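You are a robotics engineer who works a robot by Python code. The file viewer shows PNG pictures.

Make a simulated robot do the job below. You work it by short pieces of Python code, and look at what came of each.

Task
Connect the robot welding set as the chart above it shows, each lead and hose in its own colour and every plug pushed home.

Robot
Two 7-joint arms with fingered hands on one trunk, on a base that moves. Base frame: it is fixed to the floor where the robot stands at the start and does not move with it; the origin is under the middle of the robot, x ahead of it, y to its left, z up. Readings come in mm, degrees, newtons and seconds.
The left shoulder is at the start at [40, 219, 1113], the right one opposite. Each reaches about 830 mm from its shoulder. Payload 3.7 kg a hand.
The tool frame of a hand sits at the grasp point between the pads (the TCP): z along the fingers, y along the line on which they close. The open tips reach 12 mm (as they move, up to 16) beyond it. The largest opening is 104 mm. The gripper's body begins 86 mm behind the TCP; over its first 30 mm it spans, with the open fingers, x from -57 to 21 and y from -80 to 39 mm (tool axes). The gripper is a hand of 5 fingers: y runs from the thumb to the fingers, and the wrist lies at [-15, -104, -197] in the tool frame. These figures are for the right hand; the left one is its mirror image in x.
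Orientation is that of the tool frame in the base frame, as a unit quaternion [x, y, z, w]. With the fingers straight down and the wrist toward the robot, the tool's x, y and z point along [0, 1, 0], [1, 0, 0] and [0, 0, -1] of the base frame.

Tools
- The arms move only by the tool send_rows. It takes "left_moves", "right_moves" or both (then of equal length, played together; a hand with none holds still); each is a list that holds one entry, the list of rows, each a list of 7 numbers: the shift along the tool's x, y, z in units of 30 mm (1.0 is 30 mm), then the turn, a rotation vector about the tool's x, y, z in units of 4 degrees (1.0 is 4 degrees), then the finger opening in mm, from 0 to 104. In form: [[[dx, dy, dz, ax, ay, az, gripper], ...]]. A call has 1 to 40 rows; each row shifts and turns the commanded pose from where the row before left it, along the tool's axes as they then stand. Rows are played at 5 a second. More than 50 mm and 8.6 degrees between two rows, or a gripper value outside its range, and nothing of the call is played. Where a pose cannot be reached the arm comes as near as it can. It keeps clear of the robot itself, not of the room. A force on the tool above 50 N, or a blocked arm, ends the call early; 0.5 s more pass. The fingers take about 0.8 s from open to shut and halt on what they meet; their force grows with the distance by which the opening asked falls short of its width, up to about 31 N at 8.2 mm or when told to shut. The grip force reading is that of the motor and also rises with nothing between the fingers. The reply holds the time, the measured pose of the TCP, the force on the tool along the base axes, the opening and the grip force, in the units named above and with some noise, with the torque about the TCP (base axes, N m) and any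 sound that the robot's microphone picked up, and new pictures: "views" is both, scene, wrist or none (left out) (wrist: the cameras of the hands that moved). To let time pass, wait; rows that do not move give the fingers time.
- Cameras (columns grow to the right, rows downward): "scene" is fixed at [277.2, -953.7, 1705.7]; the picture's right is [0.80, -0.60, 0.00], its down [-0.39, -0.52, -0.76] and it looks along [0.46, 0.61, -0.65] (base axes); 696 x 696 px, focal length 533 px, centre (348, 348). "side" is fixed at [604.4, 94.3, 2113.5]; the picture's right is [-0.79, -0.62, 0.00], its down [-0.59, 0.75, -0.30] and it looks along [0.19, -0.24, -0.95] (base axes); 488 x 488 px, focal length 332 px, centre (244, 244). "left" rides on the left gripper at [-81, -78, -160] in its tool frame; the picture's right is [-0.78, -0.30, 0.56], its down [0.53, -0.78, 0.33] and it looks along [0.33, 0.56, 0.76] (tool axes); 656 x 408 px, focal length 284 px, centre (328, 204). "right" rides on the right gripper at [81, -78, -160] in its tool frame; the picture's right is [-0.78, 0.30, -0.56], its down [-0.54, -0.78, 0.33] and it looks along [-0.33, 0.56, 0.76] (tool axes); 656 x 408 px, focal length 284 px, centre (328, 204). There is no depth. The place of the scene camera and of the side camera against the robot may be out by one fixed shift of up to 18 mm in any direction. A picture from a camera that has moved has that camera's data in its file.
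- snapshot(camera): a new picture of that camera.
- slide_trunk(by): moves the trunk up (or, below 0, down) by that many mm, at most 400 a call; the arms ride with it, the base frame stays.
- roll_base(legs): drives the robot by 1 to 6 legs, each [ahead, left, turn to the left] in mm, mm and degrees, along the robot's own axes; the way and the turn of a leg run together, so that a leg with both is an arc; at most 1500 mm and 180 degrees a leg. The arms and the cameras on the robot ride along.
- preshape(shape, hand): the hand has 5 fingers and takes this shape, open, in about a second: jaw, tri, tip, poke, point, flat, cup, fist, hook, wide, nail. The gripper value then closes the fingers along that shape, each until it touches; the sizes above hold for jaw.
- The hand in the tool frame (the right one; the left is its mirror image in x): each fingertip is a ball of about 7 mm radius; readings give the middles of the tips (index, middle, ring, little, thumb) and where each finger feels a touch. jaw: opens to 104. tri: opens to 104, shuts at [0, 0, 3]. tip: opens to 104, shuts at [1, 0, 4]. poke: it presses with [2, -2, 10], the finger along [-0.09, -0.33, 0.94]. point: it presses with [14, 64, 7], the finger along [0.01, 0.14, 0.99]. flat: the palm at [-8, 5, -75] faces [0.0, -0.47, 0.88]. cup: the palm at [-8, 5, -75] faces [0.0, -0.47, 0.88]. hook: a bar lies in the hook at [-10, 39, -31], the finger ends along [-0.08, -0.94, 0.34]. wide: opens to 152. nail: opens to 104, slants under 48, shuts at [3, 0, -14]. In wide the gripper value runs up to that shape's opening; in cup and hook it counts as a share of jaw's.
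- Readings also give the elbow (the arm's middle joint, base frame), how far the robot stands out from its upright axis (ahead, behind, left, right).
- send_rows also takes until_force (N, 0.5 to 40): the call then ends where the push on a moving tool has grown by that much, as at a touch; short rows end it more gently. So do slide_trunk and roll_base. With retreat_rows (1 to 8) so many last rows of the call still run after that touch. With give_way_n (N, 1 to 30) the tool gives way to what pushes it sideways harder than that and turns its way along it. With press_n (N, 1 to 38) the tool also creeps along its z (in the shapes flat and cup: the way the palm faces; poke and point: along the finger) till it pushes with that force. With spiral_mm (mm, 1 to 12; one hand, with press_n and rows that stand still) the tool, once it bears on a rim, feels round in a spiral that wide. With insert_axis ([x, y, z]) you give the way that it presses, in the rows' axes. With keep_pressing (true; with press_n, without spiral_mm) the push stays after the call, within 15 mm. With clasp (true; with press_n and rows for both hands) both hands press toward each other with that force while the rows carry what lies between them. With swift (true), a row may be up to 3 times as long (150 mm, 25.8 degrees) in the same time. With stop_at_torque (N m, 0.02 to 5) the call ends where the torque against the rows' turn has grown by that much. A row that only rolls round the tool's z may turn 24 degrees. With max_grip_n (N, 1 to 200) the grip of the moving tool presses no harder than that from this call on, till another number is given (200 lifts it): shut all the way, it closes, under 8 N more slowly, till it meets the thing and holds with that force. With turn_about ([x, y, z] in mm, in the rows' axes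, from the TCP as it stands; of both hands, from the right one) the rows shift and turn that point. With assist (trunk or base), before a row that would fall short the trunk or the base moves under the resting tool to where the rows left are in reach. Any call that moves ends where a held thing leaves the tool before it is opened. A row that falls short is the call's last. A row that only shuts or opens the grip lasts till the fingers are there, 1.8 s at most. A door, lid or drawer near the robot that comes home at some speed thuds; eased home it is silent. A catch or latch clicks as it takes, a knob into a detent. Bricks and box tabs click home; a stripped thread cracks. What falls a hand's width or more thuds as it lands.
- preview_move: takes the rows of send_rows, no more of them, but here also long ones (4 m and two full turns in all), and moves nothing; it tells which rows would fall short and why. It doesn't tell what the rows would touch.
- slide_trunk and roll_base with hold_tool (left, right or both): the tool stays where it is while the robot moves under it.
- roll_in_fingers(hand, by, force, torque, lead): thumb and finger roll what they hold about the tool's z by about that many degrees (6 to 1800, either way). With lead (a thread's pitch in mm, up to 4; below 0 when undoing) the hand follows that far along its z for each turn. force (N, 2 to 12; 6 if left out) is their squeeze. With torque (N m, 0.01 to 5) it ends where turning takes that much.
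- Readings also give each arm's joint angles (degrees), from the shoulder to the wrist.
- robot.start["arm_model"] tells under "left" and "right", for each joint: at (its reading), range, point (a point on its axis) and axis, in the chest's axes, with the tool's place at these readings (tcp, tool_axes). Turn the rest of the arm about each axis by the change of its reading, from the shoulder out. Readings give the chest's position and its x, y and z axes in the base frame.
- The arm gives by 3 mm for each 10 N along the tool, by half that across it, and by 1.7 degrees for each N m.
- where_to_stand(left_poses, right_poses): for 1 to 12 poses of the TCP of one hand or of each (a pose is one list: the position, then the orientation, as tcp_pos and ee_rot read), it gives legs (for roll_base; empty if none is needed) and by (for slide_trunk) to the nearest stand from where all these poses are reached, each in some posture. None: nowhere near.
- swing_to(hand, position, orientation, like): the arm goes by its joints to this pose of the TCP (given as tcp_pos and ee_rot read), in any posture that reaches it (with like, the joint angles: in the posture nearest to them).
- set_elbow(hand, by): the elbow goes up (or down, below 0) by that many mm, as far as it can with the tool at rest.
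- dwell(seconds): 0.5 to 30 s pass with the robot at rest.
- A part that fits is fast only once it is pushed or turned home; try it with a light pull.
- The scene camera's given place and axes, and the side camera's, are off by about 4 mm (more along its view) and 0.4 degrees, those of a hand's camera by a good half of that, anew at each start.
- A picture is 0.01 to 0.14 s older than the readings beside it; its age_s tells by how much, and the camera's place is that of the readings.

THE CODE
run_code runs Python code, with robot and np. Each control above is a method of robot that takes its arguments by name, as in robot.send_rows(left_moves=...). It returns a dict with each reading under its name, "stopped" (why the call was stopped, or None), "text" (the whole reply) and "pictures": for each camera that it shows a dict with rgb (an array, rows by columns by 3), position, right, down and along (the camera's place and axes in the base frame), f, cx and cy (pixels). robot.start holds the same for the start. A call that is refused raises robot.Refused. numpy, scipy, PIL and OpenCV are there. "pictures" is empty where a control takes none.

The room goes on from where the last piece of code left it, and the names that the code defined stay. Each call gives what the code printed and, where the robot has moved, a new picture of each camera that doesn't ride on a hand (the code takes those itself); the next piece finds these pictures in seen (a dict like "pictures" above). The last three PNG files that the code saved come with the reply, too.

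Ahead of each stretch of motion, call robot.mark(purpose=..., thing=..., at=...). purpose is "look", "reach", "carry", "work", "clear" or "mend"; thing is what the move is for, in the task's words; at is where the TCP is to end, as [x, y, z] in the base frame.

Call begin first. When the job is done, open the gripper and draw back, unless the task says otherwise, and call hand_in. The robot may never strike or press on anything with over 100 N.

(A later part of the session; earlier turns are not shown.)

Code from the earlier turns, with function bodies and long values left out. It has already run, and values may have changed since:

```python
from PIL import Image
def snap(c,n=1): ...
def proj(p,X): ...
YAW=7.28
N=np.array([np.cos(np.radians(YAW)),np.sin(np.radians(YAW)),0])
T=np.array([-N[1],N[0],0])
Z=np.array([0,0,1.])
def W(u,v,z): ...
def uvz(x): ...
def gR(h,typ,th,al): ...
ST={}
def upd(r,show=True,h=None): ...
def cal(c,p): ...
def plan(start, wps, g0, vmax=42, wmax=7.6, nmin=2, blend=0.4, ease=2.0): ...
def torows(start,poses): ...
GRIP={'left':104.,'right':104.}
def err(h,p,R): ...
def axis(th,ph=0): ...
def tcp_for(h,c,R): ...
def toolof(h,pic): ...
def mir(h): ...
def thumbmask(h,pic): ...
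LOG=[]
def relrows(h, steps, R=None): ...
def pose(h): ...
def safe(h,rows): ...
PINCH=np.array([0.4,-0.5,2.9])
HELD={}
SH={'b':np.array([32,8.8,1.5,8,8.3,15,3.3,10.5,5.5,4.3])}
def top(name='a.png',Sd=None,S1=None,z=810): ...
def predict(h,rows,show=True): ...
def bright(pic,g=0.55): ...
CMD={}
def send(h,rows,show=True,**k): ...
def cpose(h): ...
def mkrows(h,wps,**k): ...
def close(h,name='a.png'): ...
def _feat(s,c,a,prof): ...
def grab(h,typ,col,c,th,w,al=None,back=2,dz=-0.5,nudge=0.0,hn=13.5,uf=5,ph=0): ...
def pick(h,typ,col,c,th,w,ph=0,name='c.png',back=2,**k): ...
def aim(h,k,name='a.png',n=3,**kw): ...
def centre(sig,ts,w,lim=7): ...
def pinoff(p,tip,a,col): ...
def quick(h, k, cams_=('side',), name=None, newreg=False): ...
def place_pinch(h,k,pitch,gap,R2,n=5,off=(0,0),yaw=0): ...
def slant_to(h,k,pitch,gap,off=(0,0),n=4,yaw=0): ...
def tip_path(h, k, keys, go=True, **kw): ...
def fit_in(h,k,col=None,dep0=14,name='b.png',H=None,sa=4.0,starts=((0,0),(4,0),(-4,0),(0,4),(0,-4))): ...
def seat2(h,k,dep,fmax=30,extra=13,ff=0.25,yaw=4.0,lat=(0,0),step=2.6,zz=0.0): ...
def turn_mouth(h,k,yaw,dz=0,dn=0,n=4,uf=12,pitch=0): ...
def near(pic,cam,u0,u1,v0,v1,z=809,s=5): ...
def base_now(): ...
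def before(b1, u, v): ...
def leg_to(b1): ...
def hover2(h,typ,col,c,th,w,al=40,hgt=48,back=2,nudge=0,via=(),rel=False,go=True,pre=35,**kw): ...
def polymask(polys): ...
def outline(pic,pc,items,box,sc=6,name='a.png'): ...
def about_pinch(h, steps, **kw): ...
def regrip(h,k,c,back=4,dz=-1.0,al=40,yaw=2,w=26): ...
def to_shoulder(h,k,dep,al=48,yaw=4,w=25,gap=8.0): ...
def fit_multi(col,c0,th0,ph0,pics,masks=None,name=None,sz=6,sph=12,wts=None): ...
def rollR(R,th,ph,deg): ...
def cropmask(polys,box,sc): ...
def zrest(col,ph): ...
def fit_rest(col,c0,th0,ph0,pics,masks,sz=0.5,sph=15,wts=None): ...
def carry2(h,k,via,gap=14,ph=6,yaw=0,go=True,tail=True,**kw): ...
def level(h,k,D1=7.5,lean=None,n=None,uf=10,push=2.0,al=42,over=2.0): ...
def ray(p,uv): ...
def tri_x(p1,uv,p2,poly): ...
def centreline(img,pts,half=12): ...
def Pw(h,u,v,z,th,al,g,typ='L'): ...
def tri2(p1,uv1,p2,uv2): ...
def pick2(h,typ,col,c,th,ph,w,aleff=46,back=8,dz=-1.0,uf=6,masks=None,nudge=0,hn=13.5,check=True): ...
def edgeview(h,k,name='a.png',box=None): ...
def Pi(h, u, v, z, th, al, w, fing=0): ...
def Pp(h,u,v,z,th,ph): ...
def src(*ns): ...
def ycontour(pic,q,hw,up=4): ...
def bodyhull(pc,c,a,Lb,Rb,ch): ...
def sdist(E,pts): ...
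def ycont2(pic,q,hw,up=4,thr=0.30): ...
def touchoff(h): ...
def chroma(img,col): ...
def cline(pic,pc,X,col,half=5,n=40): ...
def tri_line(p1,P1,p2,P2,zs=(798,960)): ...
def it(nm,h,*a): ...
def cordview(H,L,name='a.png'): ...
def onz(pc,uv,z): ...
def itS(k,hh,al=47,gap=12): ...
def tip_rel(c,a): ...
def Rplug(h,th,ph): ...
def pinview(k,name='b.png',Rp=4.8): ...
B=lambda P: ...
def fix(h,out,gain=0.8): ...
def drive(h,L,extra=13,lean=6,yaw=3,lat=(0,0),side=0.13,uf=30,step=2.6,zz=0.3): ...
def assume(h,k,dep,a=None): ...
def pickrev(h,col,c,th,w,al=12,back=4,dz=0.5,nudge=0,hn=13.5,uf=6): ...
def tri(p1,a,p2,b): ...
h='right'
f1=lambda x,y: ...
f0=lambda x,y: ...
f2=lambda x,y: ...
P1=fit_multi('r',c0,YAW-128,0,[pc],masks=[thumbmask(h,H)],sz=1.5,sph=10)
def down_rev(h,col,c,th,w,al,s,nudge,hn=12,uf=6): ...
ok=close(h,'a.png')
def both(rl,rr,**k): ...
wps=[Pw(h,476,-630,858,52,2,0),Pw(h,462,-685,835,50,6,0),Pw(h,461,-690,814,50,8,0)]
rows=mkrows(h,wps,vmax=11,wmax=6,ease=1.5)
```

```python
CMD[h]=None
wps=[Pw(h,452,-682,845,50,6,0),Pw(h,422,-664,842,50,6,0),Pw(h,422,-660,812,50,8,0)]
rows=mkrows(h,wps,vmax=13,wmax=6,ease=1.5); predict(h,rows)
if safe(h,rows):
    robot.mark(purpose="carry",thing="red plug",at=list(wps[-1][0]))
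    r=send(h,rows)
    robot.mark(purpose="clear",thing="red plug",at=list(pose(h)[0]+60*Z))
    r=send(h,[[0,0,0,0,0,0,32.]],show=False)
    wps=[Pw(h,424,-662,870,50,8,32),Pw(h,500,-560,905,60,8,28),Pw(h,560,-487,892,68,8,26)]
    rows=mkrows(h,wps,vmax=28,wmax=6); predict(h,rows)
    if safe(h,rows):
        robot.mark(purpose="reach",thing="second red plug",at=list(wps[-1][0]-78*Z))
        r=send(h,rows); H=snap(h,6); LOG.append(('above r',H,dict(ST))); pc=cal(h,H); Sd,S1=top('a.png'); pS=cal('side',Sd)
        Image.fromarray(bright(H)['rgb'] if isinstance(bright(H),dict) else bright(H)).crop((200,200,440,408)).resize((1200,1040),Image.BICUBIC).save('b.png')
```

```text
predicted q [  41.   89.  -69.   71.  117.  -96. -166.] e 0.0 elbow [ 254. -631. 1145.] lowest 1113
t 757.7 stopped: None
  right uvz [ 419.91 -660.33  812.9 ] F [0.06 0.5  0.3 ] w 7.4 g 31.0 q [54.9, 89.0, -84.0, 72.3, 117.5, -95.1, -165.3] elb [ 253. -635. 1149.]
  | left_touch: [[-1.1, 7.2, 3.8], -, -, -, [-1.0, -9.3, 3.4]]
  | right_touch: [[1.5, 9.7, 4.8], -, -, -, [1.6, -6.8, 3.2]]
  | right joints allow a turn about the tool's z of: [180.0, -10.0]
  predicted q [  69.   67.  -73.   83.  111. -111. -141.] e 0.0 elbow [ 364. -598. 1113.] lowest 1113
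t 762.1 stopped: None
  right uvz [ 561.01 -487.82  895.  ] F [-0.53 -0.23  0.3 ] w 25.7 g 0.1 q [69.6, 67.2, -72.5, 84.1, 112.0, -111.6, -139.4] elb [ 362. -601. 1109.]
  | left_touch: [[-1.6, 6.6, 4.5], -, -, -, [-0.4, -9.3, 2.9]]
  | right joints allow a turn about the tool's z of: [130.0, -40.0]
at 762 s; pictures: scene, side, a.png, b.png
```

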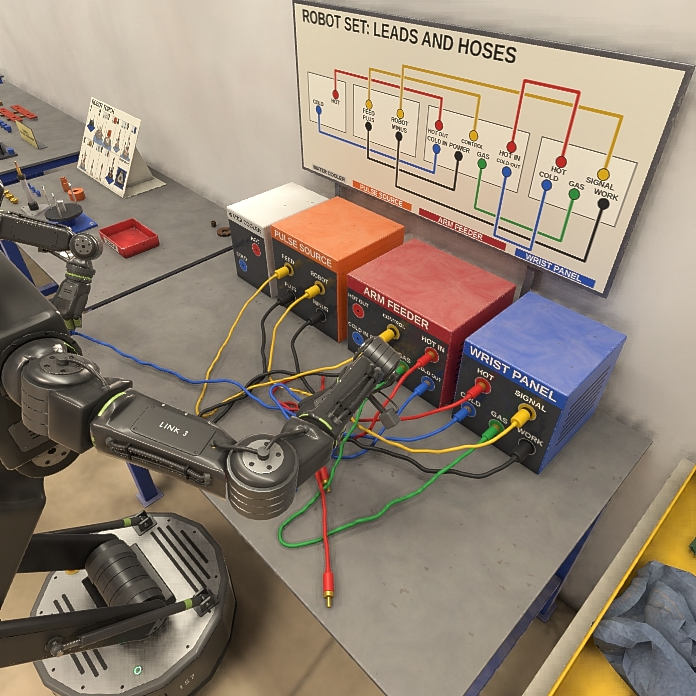

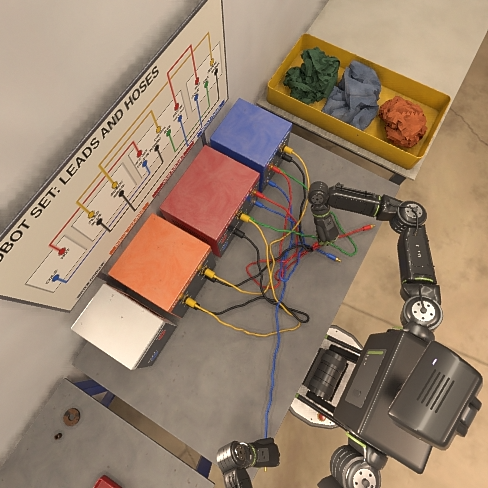

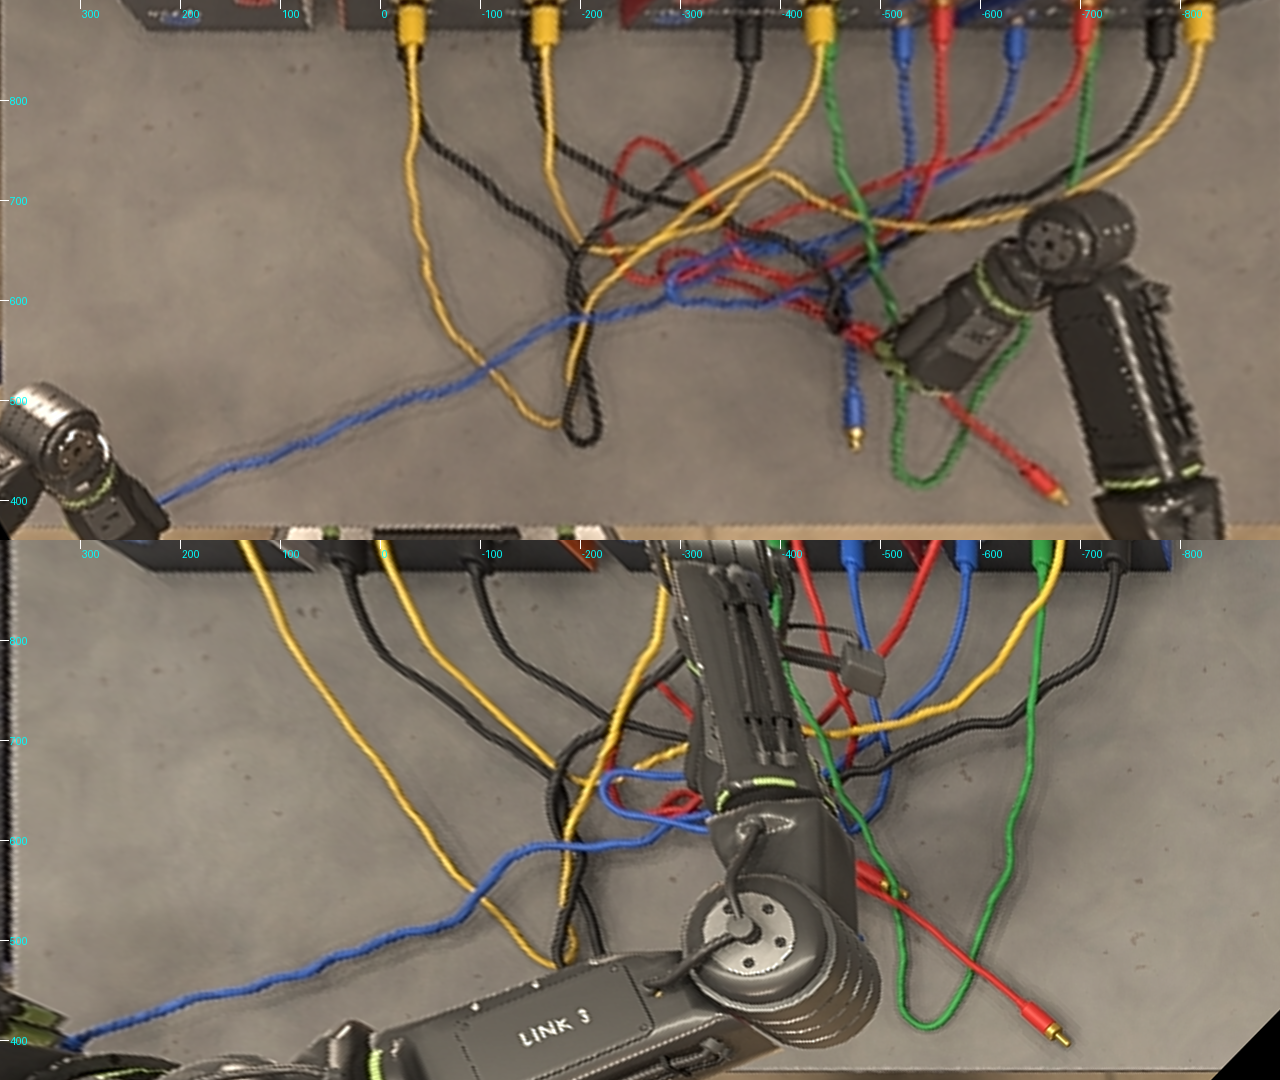

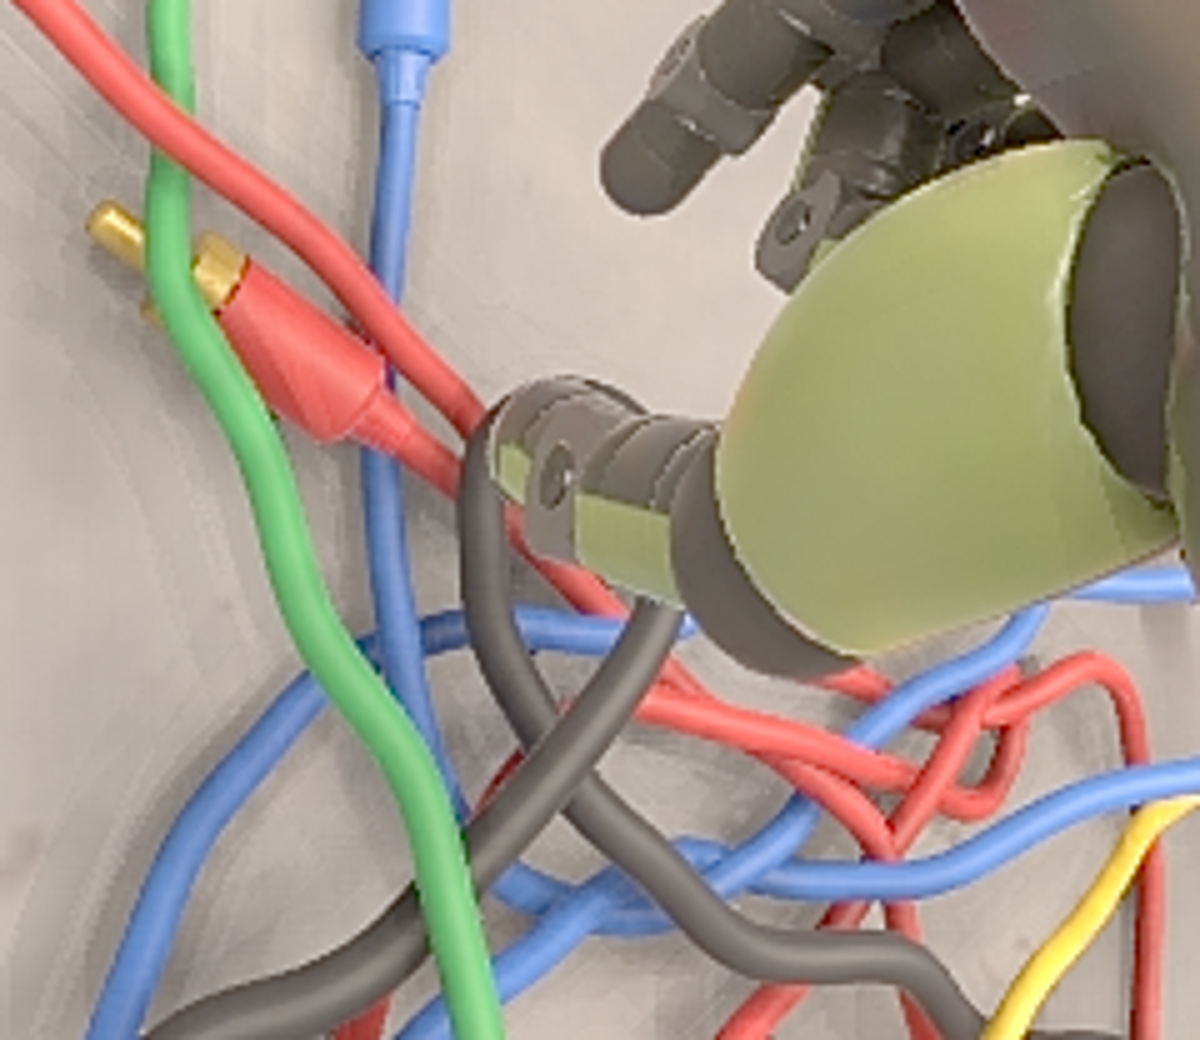

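```python
f3=lambda x,y:np.array((200,200))+np.array((x,y))/5
pS1=cal('scene',S1)
P2=fit_multi('r',W(*onz(pc,f3(290,355),812)),YAW-113,-5,[pc,pS],masks=[thumbmask(h,H),None],sz=3,sph=10)
P2b=fit_multi('r',W(*onz(pc,f3(290,355),812)),YAW-113,-7,[pc],masks=[thumbmask(h,H)],sz=1,sph=6)
outline(H,pc,[(P2[0],axis(P2[1],P2[2]),SH['r']),(P2b[0],axis(P2b[1],P2b[2]),SH['r'])],np.array((200,210,320,320)),8,'a.png')
gs=cline(S1,pS1,[W(470,-522,809),W(520,-520,809),W(555,-510,809),W(590,-478,809),W(630,-455,809)],'g',half=3,n=30)
print(tri_line(pc,np.array([f3(*x) for x in [(168,30),(170,190),(180,310),(255,450),(300,610),(410,760)]]),pS1,gs,zs=(798,900)).round(1))
rs=np.array([proj(pS1,W(u,v,809)) for u,v in ((470,-597),(505,-558),(535,-520),(553,-497),(565,-478))])
print(tri_line(pc,np.array([f3(*x) for x in [(35,10),(170,130),(300,230),(380,320)]]),pS1,rs,zs=(798,900)).round(1))
print([onz(pc,f3(*x),z).round(1) for x,z in (((170,130),825),((300,230),822),((380,320),818),((470,420),816))])
Image.fromarray(near(S1,'scene',460,640,-580,-400,809,5)).save('b.png')
```

```text
multi: uvz [ 564.39 -488.56  809.34] th rel -120.2 pitch -5.9 cost 3.36
  multi: uvz [ 564.47 -489.5   811.08] th rel -119.6 pitch -4.0 cost 3.46
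[[ 520.4 -525.6  830.4    0. ]
 [ 549.7 -529.4  848.7    0. ]
 [ 562.3 -515.9  826.3    0. ]
 [ 581.9 -500.   824.4    0. ]
 [ 606.3 -475.   798.     2.7]
 [ 630.2 -455.1  805.3    2. ]]
[[ 517.5 -541.6  816.2    0.2]
 [ 534.2 -520.2  823.5    0.2]
 [ 548.5 -500.3  832.2    0.1]
 [ 559.5 -479.3  823.9    3.2]]
[array([ 534.6, -520.8,  825. ]), array([ 546.2, -495. ,  822. ]), array([ 558.5, -475.8,  818. ]), array([ 573.9, -454.1,  816. ])]
at 762 s; pictures: a.png, b.png
```

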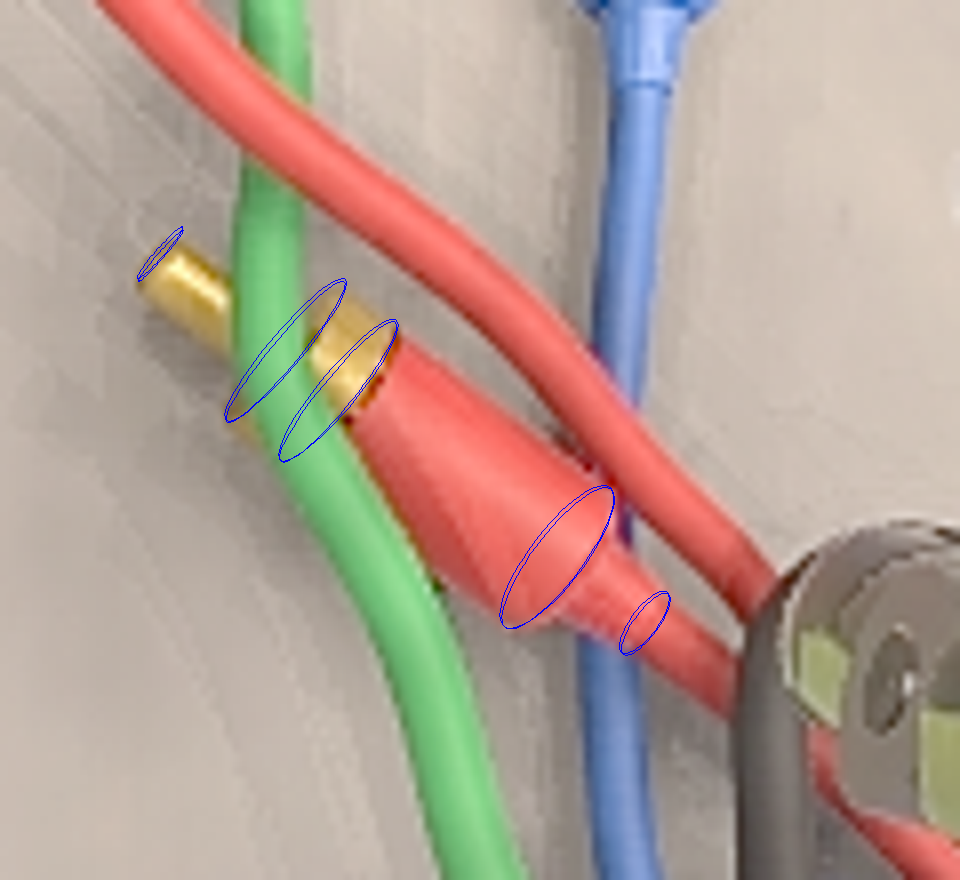

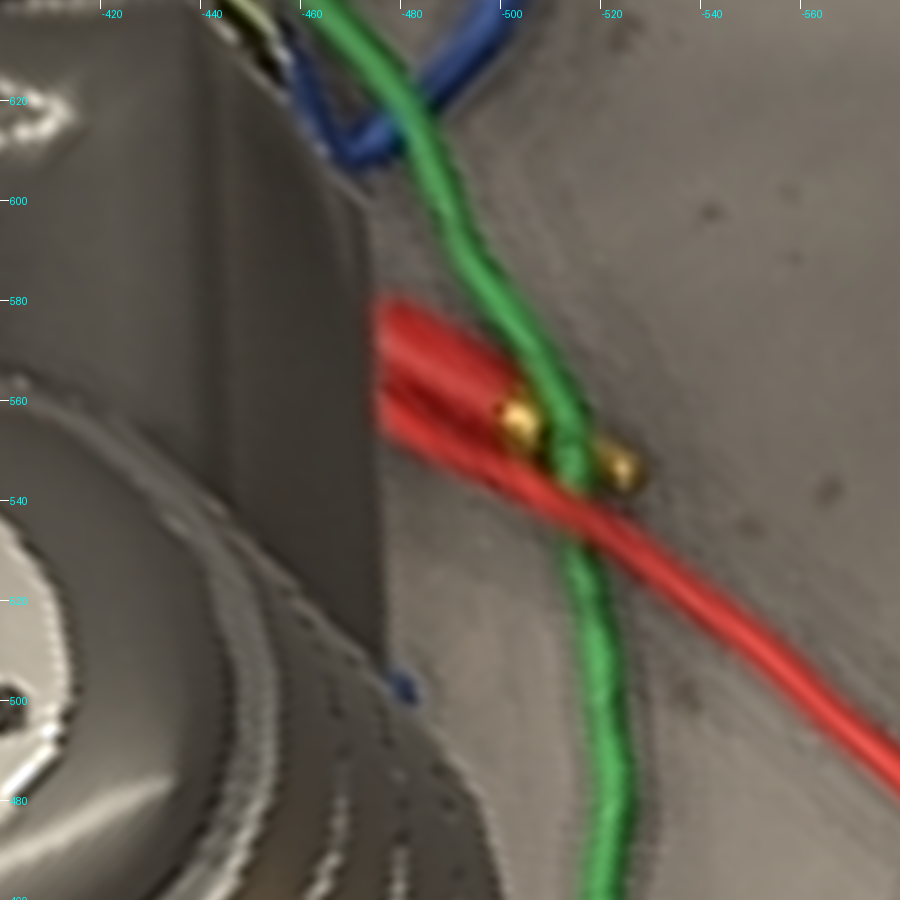

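```python
c2=W(564.5,-489,811); th2=YAW-120; a2=axis(th2); Rg=gR(h,'L',th2-180,12); y=Rg[:,1]; pt=tcp_for(h,c2-6*a2+0.8*Z,Rg); CMD[h]=None
st=cpose(h); CMD[h]=st
ps=plan(st,[(pt+40*Z-5*y,Rg,2),(pt+16*Z-5*y,Rg,2)],GRIP[h],vmax=9,wmax=5,ease=1.5,blend=0.25)
ps+=[(pt+15*Z-3*y,Rg,9),(pt+14*Z-1*y,Rg,17),(pt+12.5*Z+0.5*y,Rg,25),(pt+11*Z+1*y,Rg,25),(pt+7.5*Z+1*y,Rg,25),(pt+3.5*Z+0.5*y,Rg,25),(pt+1*Z,Rg,25),(pt,Rg,25)]
rows=torows(st,ps); predict(h,rows)
if safe(h,rows):
    r=send(h,rows,until_force=6); err(h,pt,Rg)
    H=snap(h,5); LOG.append(('open r',H,dict(ST))); pc=cal(h,H); p,R=toolof(h,H)
    F=fit_multi('r',c2,th2,-4,[pc],masks=[thumbmask(h,H)],sz=1.5,sph=6); a=axis(F[1],F[2]); e=F[0]-6*a-(p+R@(PINCH*mir(h))); print('off',e@a,e@y,e[2])
    cT=R.T@(F[0]-p); cT[1]=0; HELD[h]=dict(col='r',typ='L',cT=cT,cT0=cT,aT=R.T@a,al=12)
    q=proj(pc,F[0]).astype(int); outline(H,pc,[(F[0],a,SH['r'])],np.array((q[0]-70,q[1]-70,q[0]+70,q[1]+80)),6,'a.png')
```

```text
predicted q [  60.   66.  -74.   77.  113.  -98. -144.] e 0.0 elbow [ 362. -594. 1084.] lowest 1084
t 767.0 stopped: stopped in row 17 (right hand): the force on the tool changed by as much as was asked; the commanded pose now lies on the row's line, as far along as the tool got
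  right uvz [ 566.39 -485.89  822.6 ] F [ 0.4  -0.05  2.9 ] w 26.8 g 0.2 q [60.2, 66.3, -72.5, 78.5, 112.5, -100.1, -143.0] elb [ 361. -600. 1083.]
  | left_touch: [[-0.5, 7.5, 3.8], -, -, -, [-0.6, -10.4, 3.1]]
  | right joints allow a turn about the tool's z of: [120.0, -40.0]
  | stopped in row 17 (right hand): the force on the tool changed by as much as was asked; the commanded pose now lies on the row's line, as far along as the tool got
  err uvz [-1.03 -1.9   7.91] rot [-0.18  0.41  0.12]
  multi: uvz [ 564.21 -483.15  803.21] th rel -125.0 pitch -15.1 cost 2.20
off -2.4996299730725315 2.708251692613037 -14.902990730794727
at 767 s; pictures: scene, side, a.png
```

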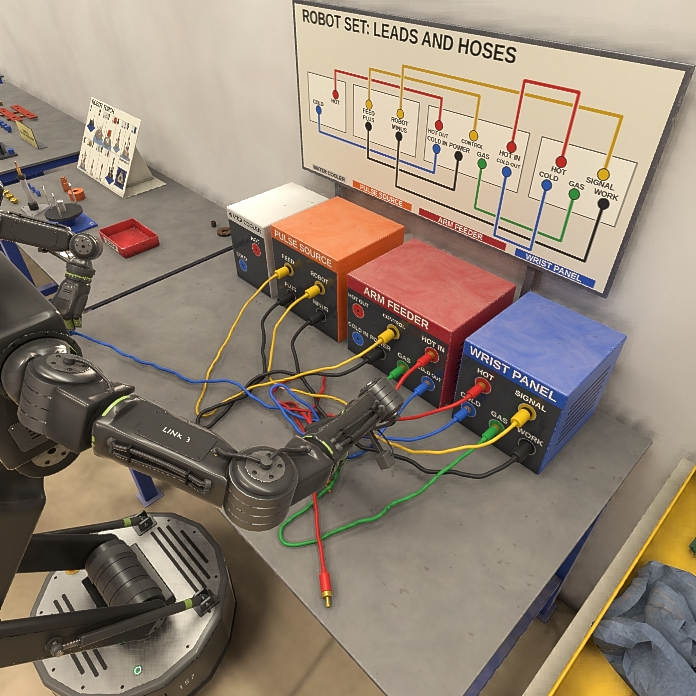

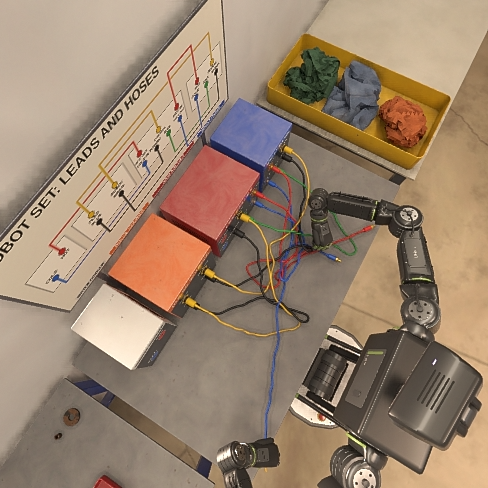

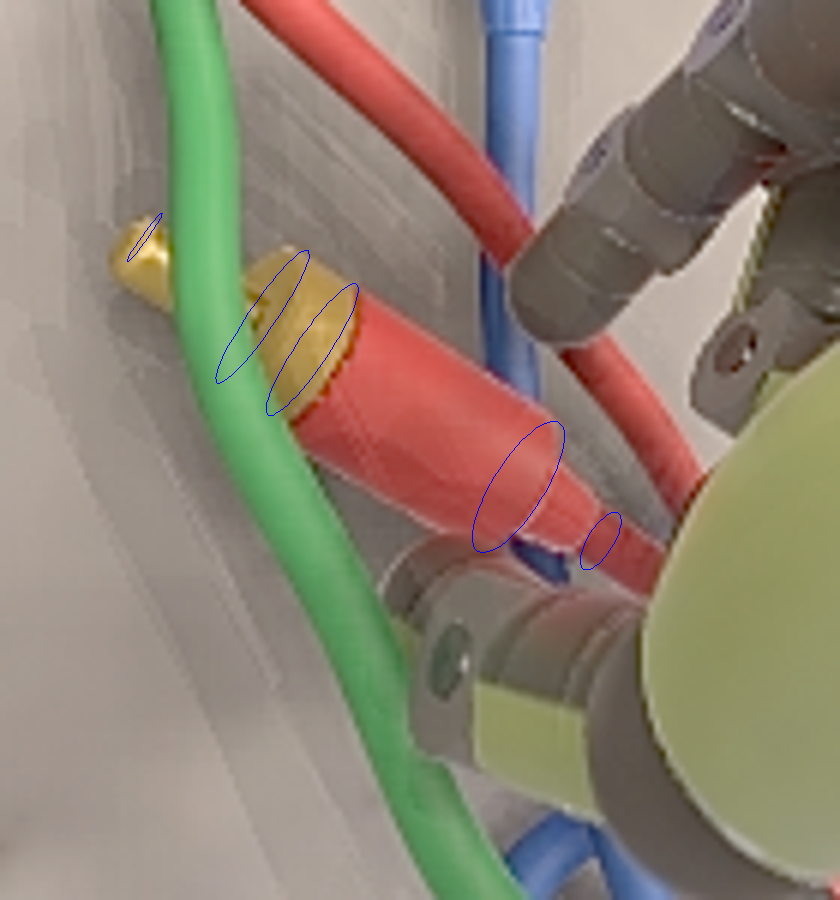

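```python
o=np.array((q[0]-70,q[1]-70)); f4=lambda x,y:o+np.array((x,y))/6
c2=W(*onz(pc,f4(425,420),811)); print(uvz(c2))
F=fit_rest('r',c2,YAW-119,-5,[pc],[thumbmask(h,H)],sz=0.5,sph=4); c2=F[0]; a2=axis(F[1]); y=R[:,1]
for x,z in (((690,480),812),((590,350),811),((510,245),812),((400,120),815),((290,10),819)):
    X=W(*onz(pc,f4(*x),z)); print('red s %.1f lat %.1f'%((X-c2)@a2,(X-c2)@y))
for x,z in (((510,100),806),((510,370),806)):
    X=W(*onz(pc,f4(*x),z)); print('blue s %.1f lat %.1f'%((X-c2)@a2,(X-c2)@y))
for x,z in (((205,250),818),((280,500),820),((380,700),822)):
    X=W(*onz(pc,f4(*x),z)); print('green s %.1f lat %.1f'%((X-c2)@a2,(X-c2)@y))
for t in np.array(ST['right_fingertips'])[[0,4]]:
    X=p+R@t; print('tip s %.1f lat %.1f z %.1f'%((X-c2)@a2,(X-c2)@y,X[2]))
outline(H,pc,[(F[0],axis(F[1],F[2]),SH['r'])],np.array((q[0]-70,q[1]-70,q[0]+70,q[1]+80)),6,'a.png')
```

```text
[ 564.52 -489.81  811.  ]
  rest: uvz [ 564.49 -490.82  810.29] th rel -117.8 pitch -4.3 cost 2.32
red s -43.2 lat 15.4
red s -21.5 lat 21.8
red s -3.7 lat 25.6
red s 19.0 lat 27.0
red s 39.1 lat 25.8
blue s -0.7 lat 47.1
blue s -14.3 lat 15.4
green s 36.2 lat -2.4
green s 18.9 lat -20.2
green s 1.2 lat -32.3
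tip s -7.1 lat 21.6 z 818.7
tip s -5.4 lat -19.6 z 819.9
at 767 s; pictures: a.png
```

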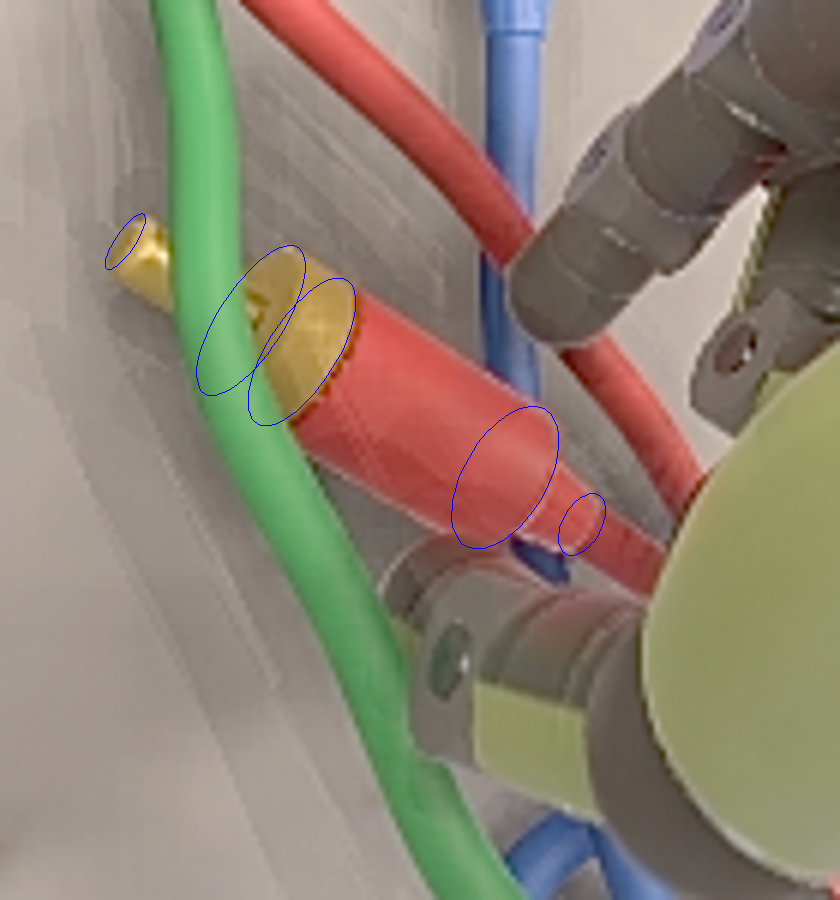

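```python
a=axis(F[1]); GRIP[h]=21
rows=relrows(h,[3*a-2.2*y+0.5*Z,3.5*a-1.2*y-1.5*Z,1.5*a-3.5*Z,-2.6*Z+0.5*y,-1.0*Z+0.8*y])
r=send(h,rows,until_force=6); H=snap(h,5); LOG.append(('open r',H,dict(ST))); pc=cal(h,H); p,R=toolof(h,H)
F=fit_rest('r',c2,F[1],-4,[pc],[thumbmask(h,H)],sz=0.5,sph=4); c2=F[0]; a2=axis(F[1])
for t in np.array(ST['right_fingertips'])[[0,4]]:
    X=p+R@t; print('tip s %.1f lat %.1f z %.1f'%((X-c2)@a2,(X-c2)@y,X[2]))
cT=R.T@(F[0]-p); cT[1]=0; HELD[h]=dict(col='r',typ='L',cT=cT,cT0=cT,aT=R.T@axis(F[1],F[2]),al=12)
q=proj(pc,F[0]).astype(int); outline(H,pc,[(F[0],axis(F[1],F[2]),SH['r'])],np.array((q[0]-70,q[1]-70,q[0]+70,q[1]+80)),6,'a.png')
```

```text
t 768.7 stopped: None
  right uvz [ 563.53 -491.77  815.3 ] F [1.09 0.67 5.6 ] w 21.9 g 0.1 q [59.1, 66.5, -72.5, 77.3, 112.1, -99.6, -144.8] elb [ 357. -597. 1082.]
  | left_touch: [[-1.0, 6.9, 4.5], -, -, -, [-1.6, -9.9, 2.7]]
  | right joints allow a turn about the tool's z of: [120.0, -40.0]
  rest: uvz [ 565.62 -489.48  807.13] th rel -119.4 pitch -9.6 cost 2.24
tip s 4.3 lat 17.5 z 811.3
tip s 4.9 lat -20.6 z 810.5
at 769 s; pictures: scene, side, a.png
```

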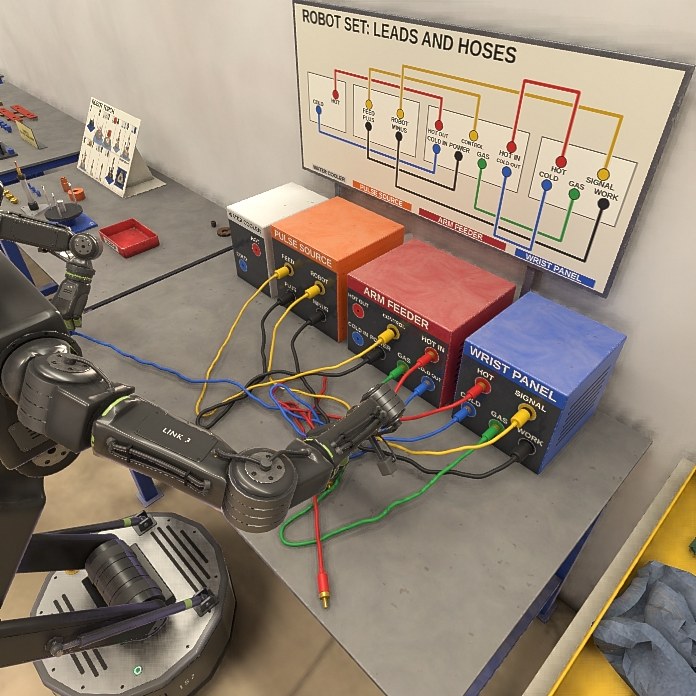

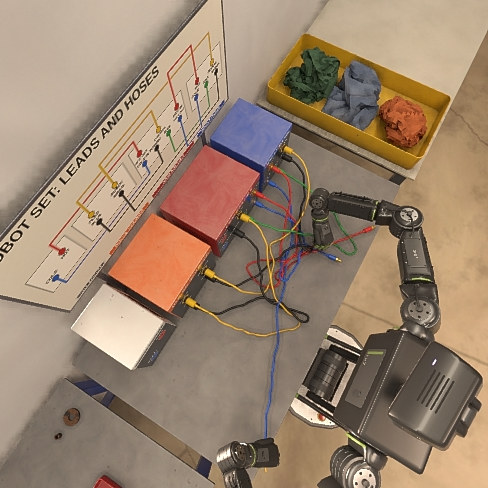

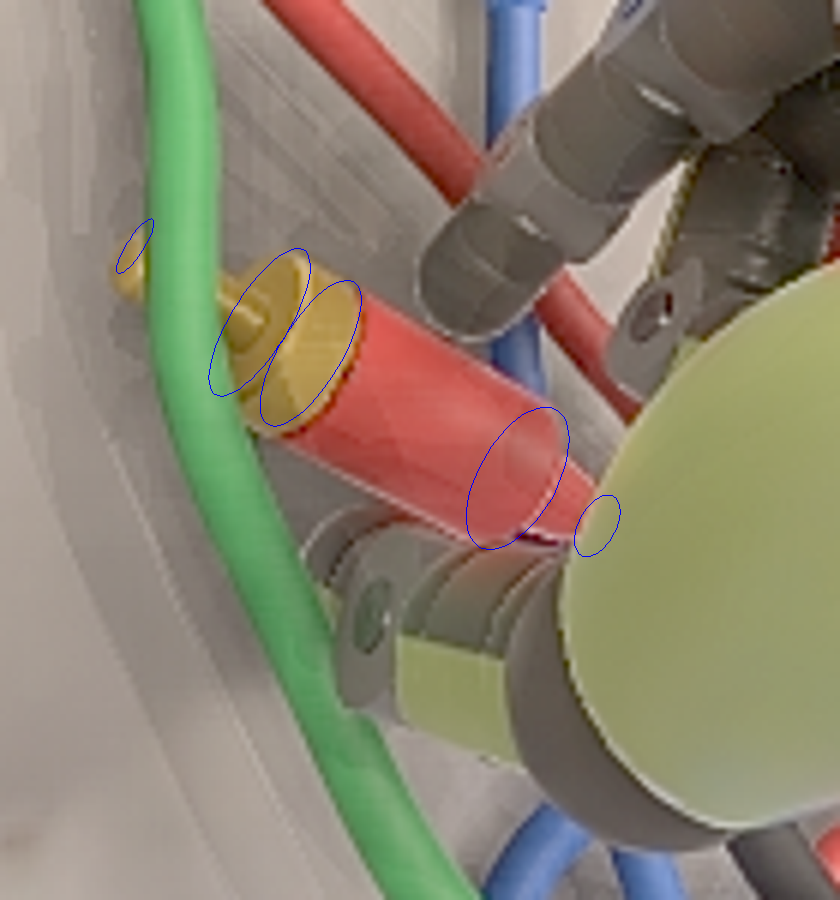

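```python
ok=close(h,'a.png')
t=np.array(ST['right_fingertips']); ok2=abs(t[0,1]-t[4,1]-24.6)<3; print(ok2)
if ok2:
    CMD[h]=None
    wps=[Pw(h,570,-479,820,61,13,0),Pw(h,568,-480,850,60,10,0),Pw(h,548,-515,895,56,0,0),Pw(h,535,-545,925,54,-6,0)]
    rows=mkrows(h,wps,vmax=8,wmax=6,ease=1.5); predict(h,rows)
    if safe(h,rows):
        robot.mark(purpose="work",thing="lift the red hose's strand off the blue hose",at=list(wps[-1][0]))
        r=send(h,rows); print(np.array(r[h+'_fingertips'])[[0,4]],uvz(np.array(r['left_contact_force'])))
        Sd,S1=top('b.png'); H=snap(h,4); Image.fromarray(H['rgb']).resize((1312,816),Image.BICUBIC).save('c.png')
```

```text
closed w 11.0 g 31.0 F [0.3, 0.2, 1.0] touch [[0.1, 10.3, 3.3], None, None, None, [0.5, -6.1, 3.5]] tips [[0.2, 15.2, 4.5], [-0.2, -10.5, 2.2]]
  held: yaw -133.8 pitch -17.0 cost 1.32 | tool c [-8.52  1.12 12.47] a [0.969, 0.228, 0.098] pinch s=7.6 off [ 1.12 -0.52 -9.87]
  hold ok: False
True
  predicted q [  92.   71.  -98.   81.  116. -113. -128.] e 0.0 elbow [ 350. -607. 1153.] lowest 1082
t 779.2 stopped: None
  right uvz [ 535.24 -543.51  926.5 ] F [ 0.9   3.11 -3.1 ] w 9.9 g 30.9 q [83.1, 72.0, -85.9, 82.3, 113.3, -115.6, -126.2] elb [ 348. -612. 1139.]
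  | left_touch: [[-1.0, 6.7, 4.0], -, -, -, [0.4, -9.9, 3.0]]
  | right_touch: [[0.2, 11.5, 3.2], -, -, -, [-1.0, -5.5, 2.6]]
  | right joints allow a turn about the tool's z of: [270.0, -50.0]
[[  0.2  15.2   4.5]
 [ -1.1 -10.5   1.7]] [ 1.19 -3.28 -0.8 ]
at 780 s; pictures: scene, side, a.png, b.png, c.png
```

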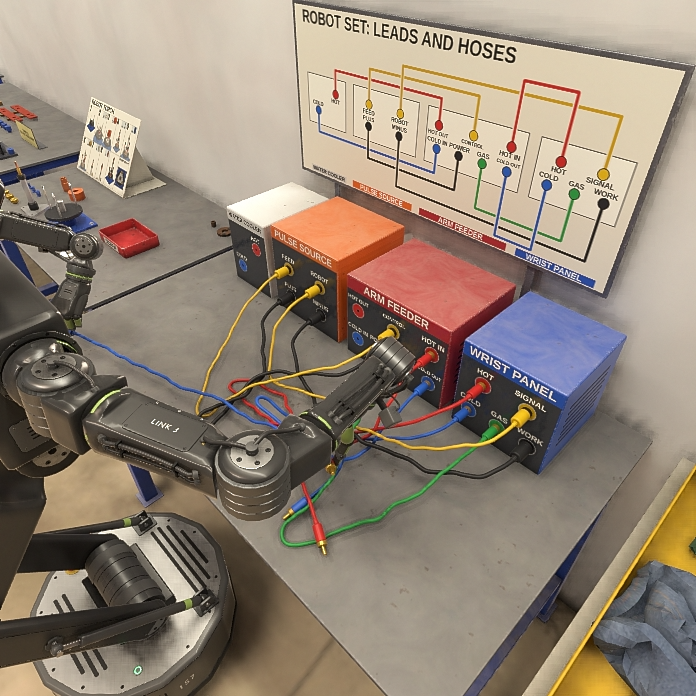

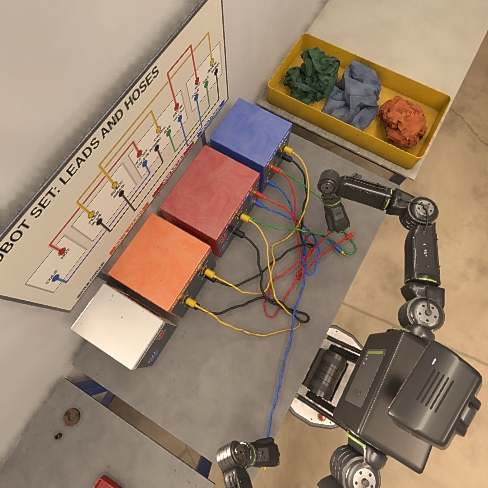

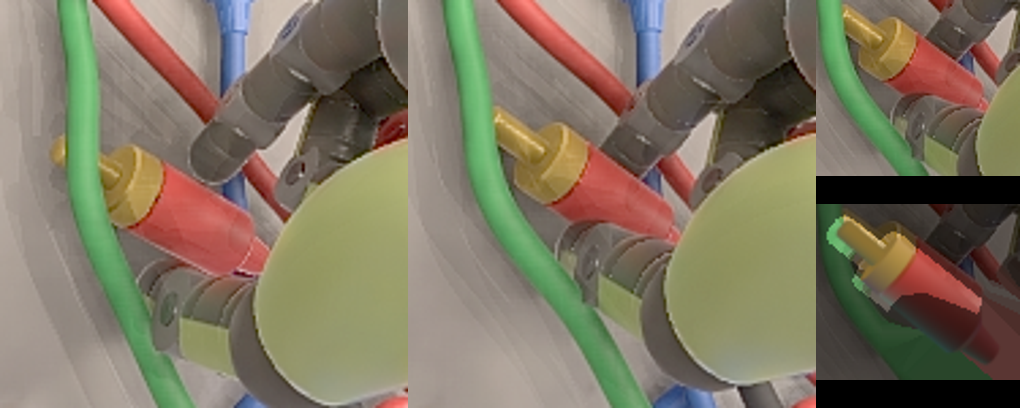

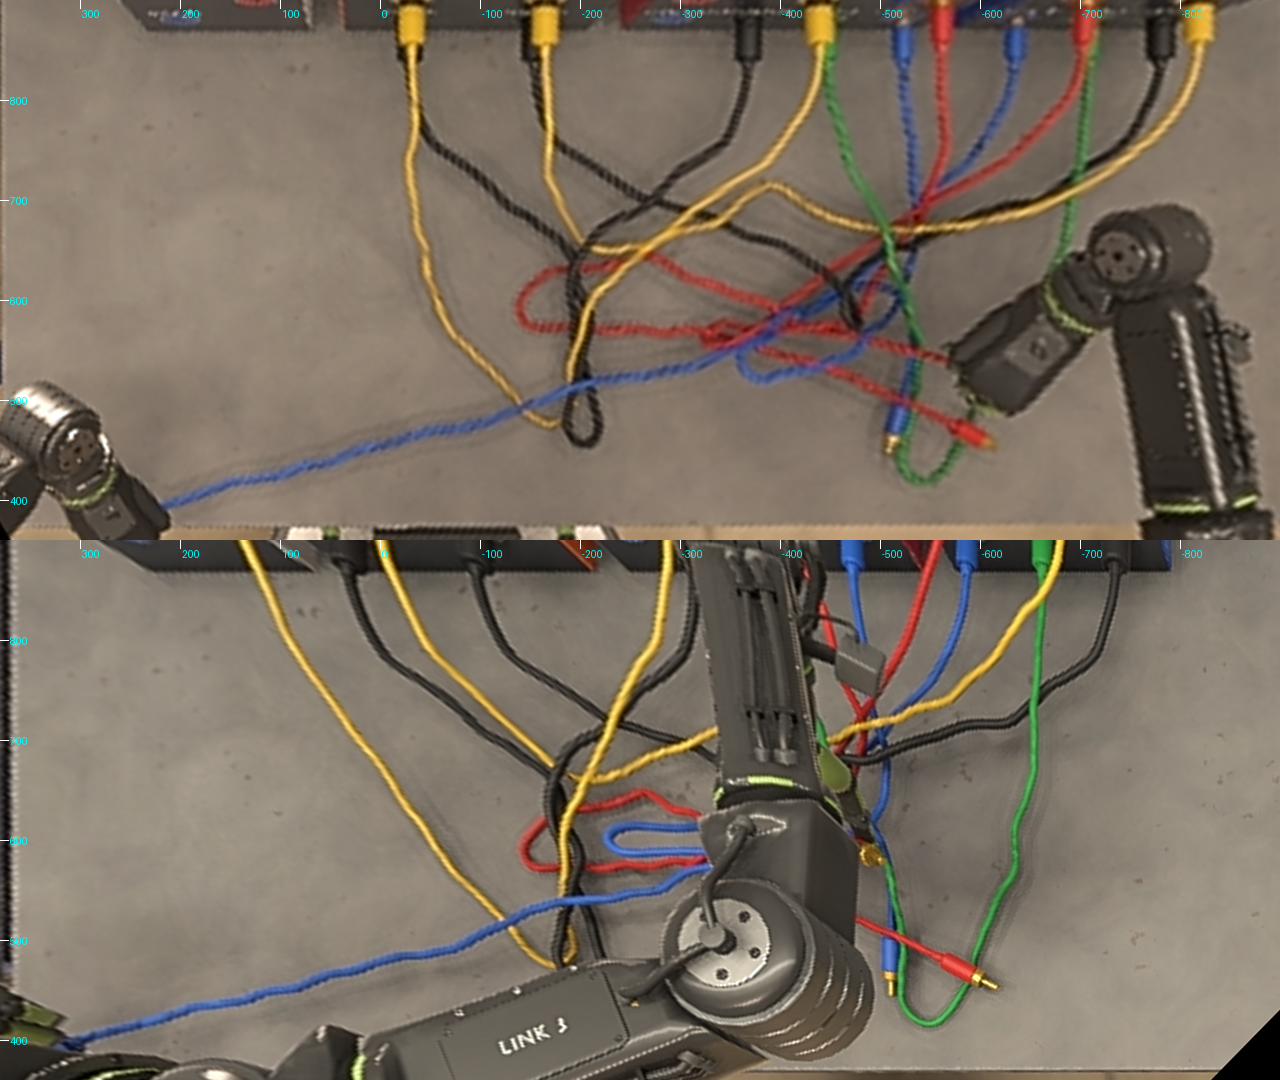

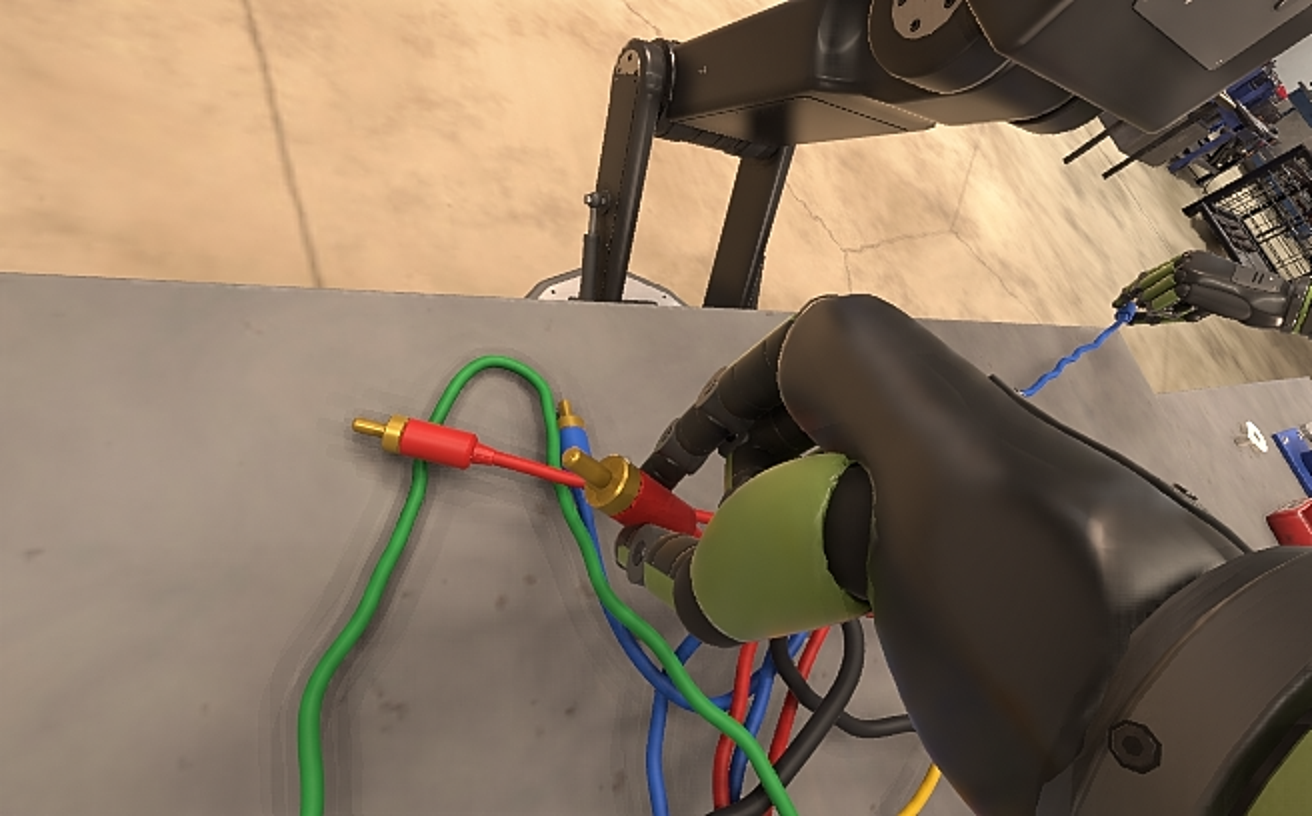

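```python
h='left'; CMD[h]=None
wps=[Pw(h,350,380,848,-52,-20,0),Pw(h,325,490,846,-48,-26,0)]
rows=mkrows(h,wps,vmax=6,wmax=6,ease=1); predict(h,rows); print(len(rows))
if safe(h,rows):
    robot.mark(purpose="work",thing="draw the blue hose out of the tangle",at=list(wps[-1][0]))
    r=send(h,rows,until_force=7); print(uvz(np.array(r['right_contact_force'])))
    Sd,S1=top('b.png'); H=snap('right',4); Image.fromarray(H['rgb']).resize((1312,816),Image.BICUBIC).save('c.png')
```

```text
predicted q [  99.   98. -121.   92.   93. -111. -134.] e 0.0 elbow [ 204.  440. 1134.] lowest 1134
39
t 789.3 stopped: None
  left uvz [323.61 488.53 849.9 ] F [ 1.59 -2.52 -0.8 ] w 8.5 g 31.4 q [92.3, 98.0, -116.2, 92.6, 93.5, -109.9, -134.6] elb [ 203.  440. 1140.]
  | left_touch: [[-0.5, 6.2, 4.6], -, -, -, [-0.9, -10.2, 3.2]]
  | right_touch: [[1.6, 11.8, 3.9], -, -, -, [3.5, -5.1, 3.0]]
  | left joints allow a turn about the tool's z of: [30.0, -230.0]
[ 1.12  0.06 -0.8 ]
at 791 s; pictures: scene, side, b.png, c.png
```

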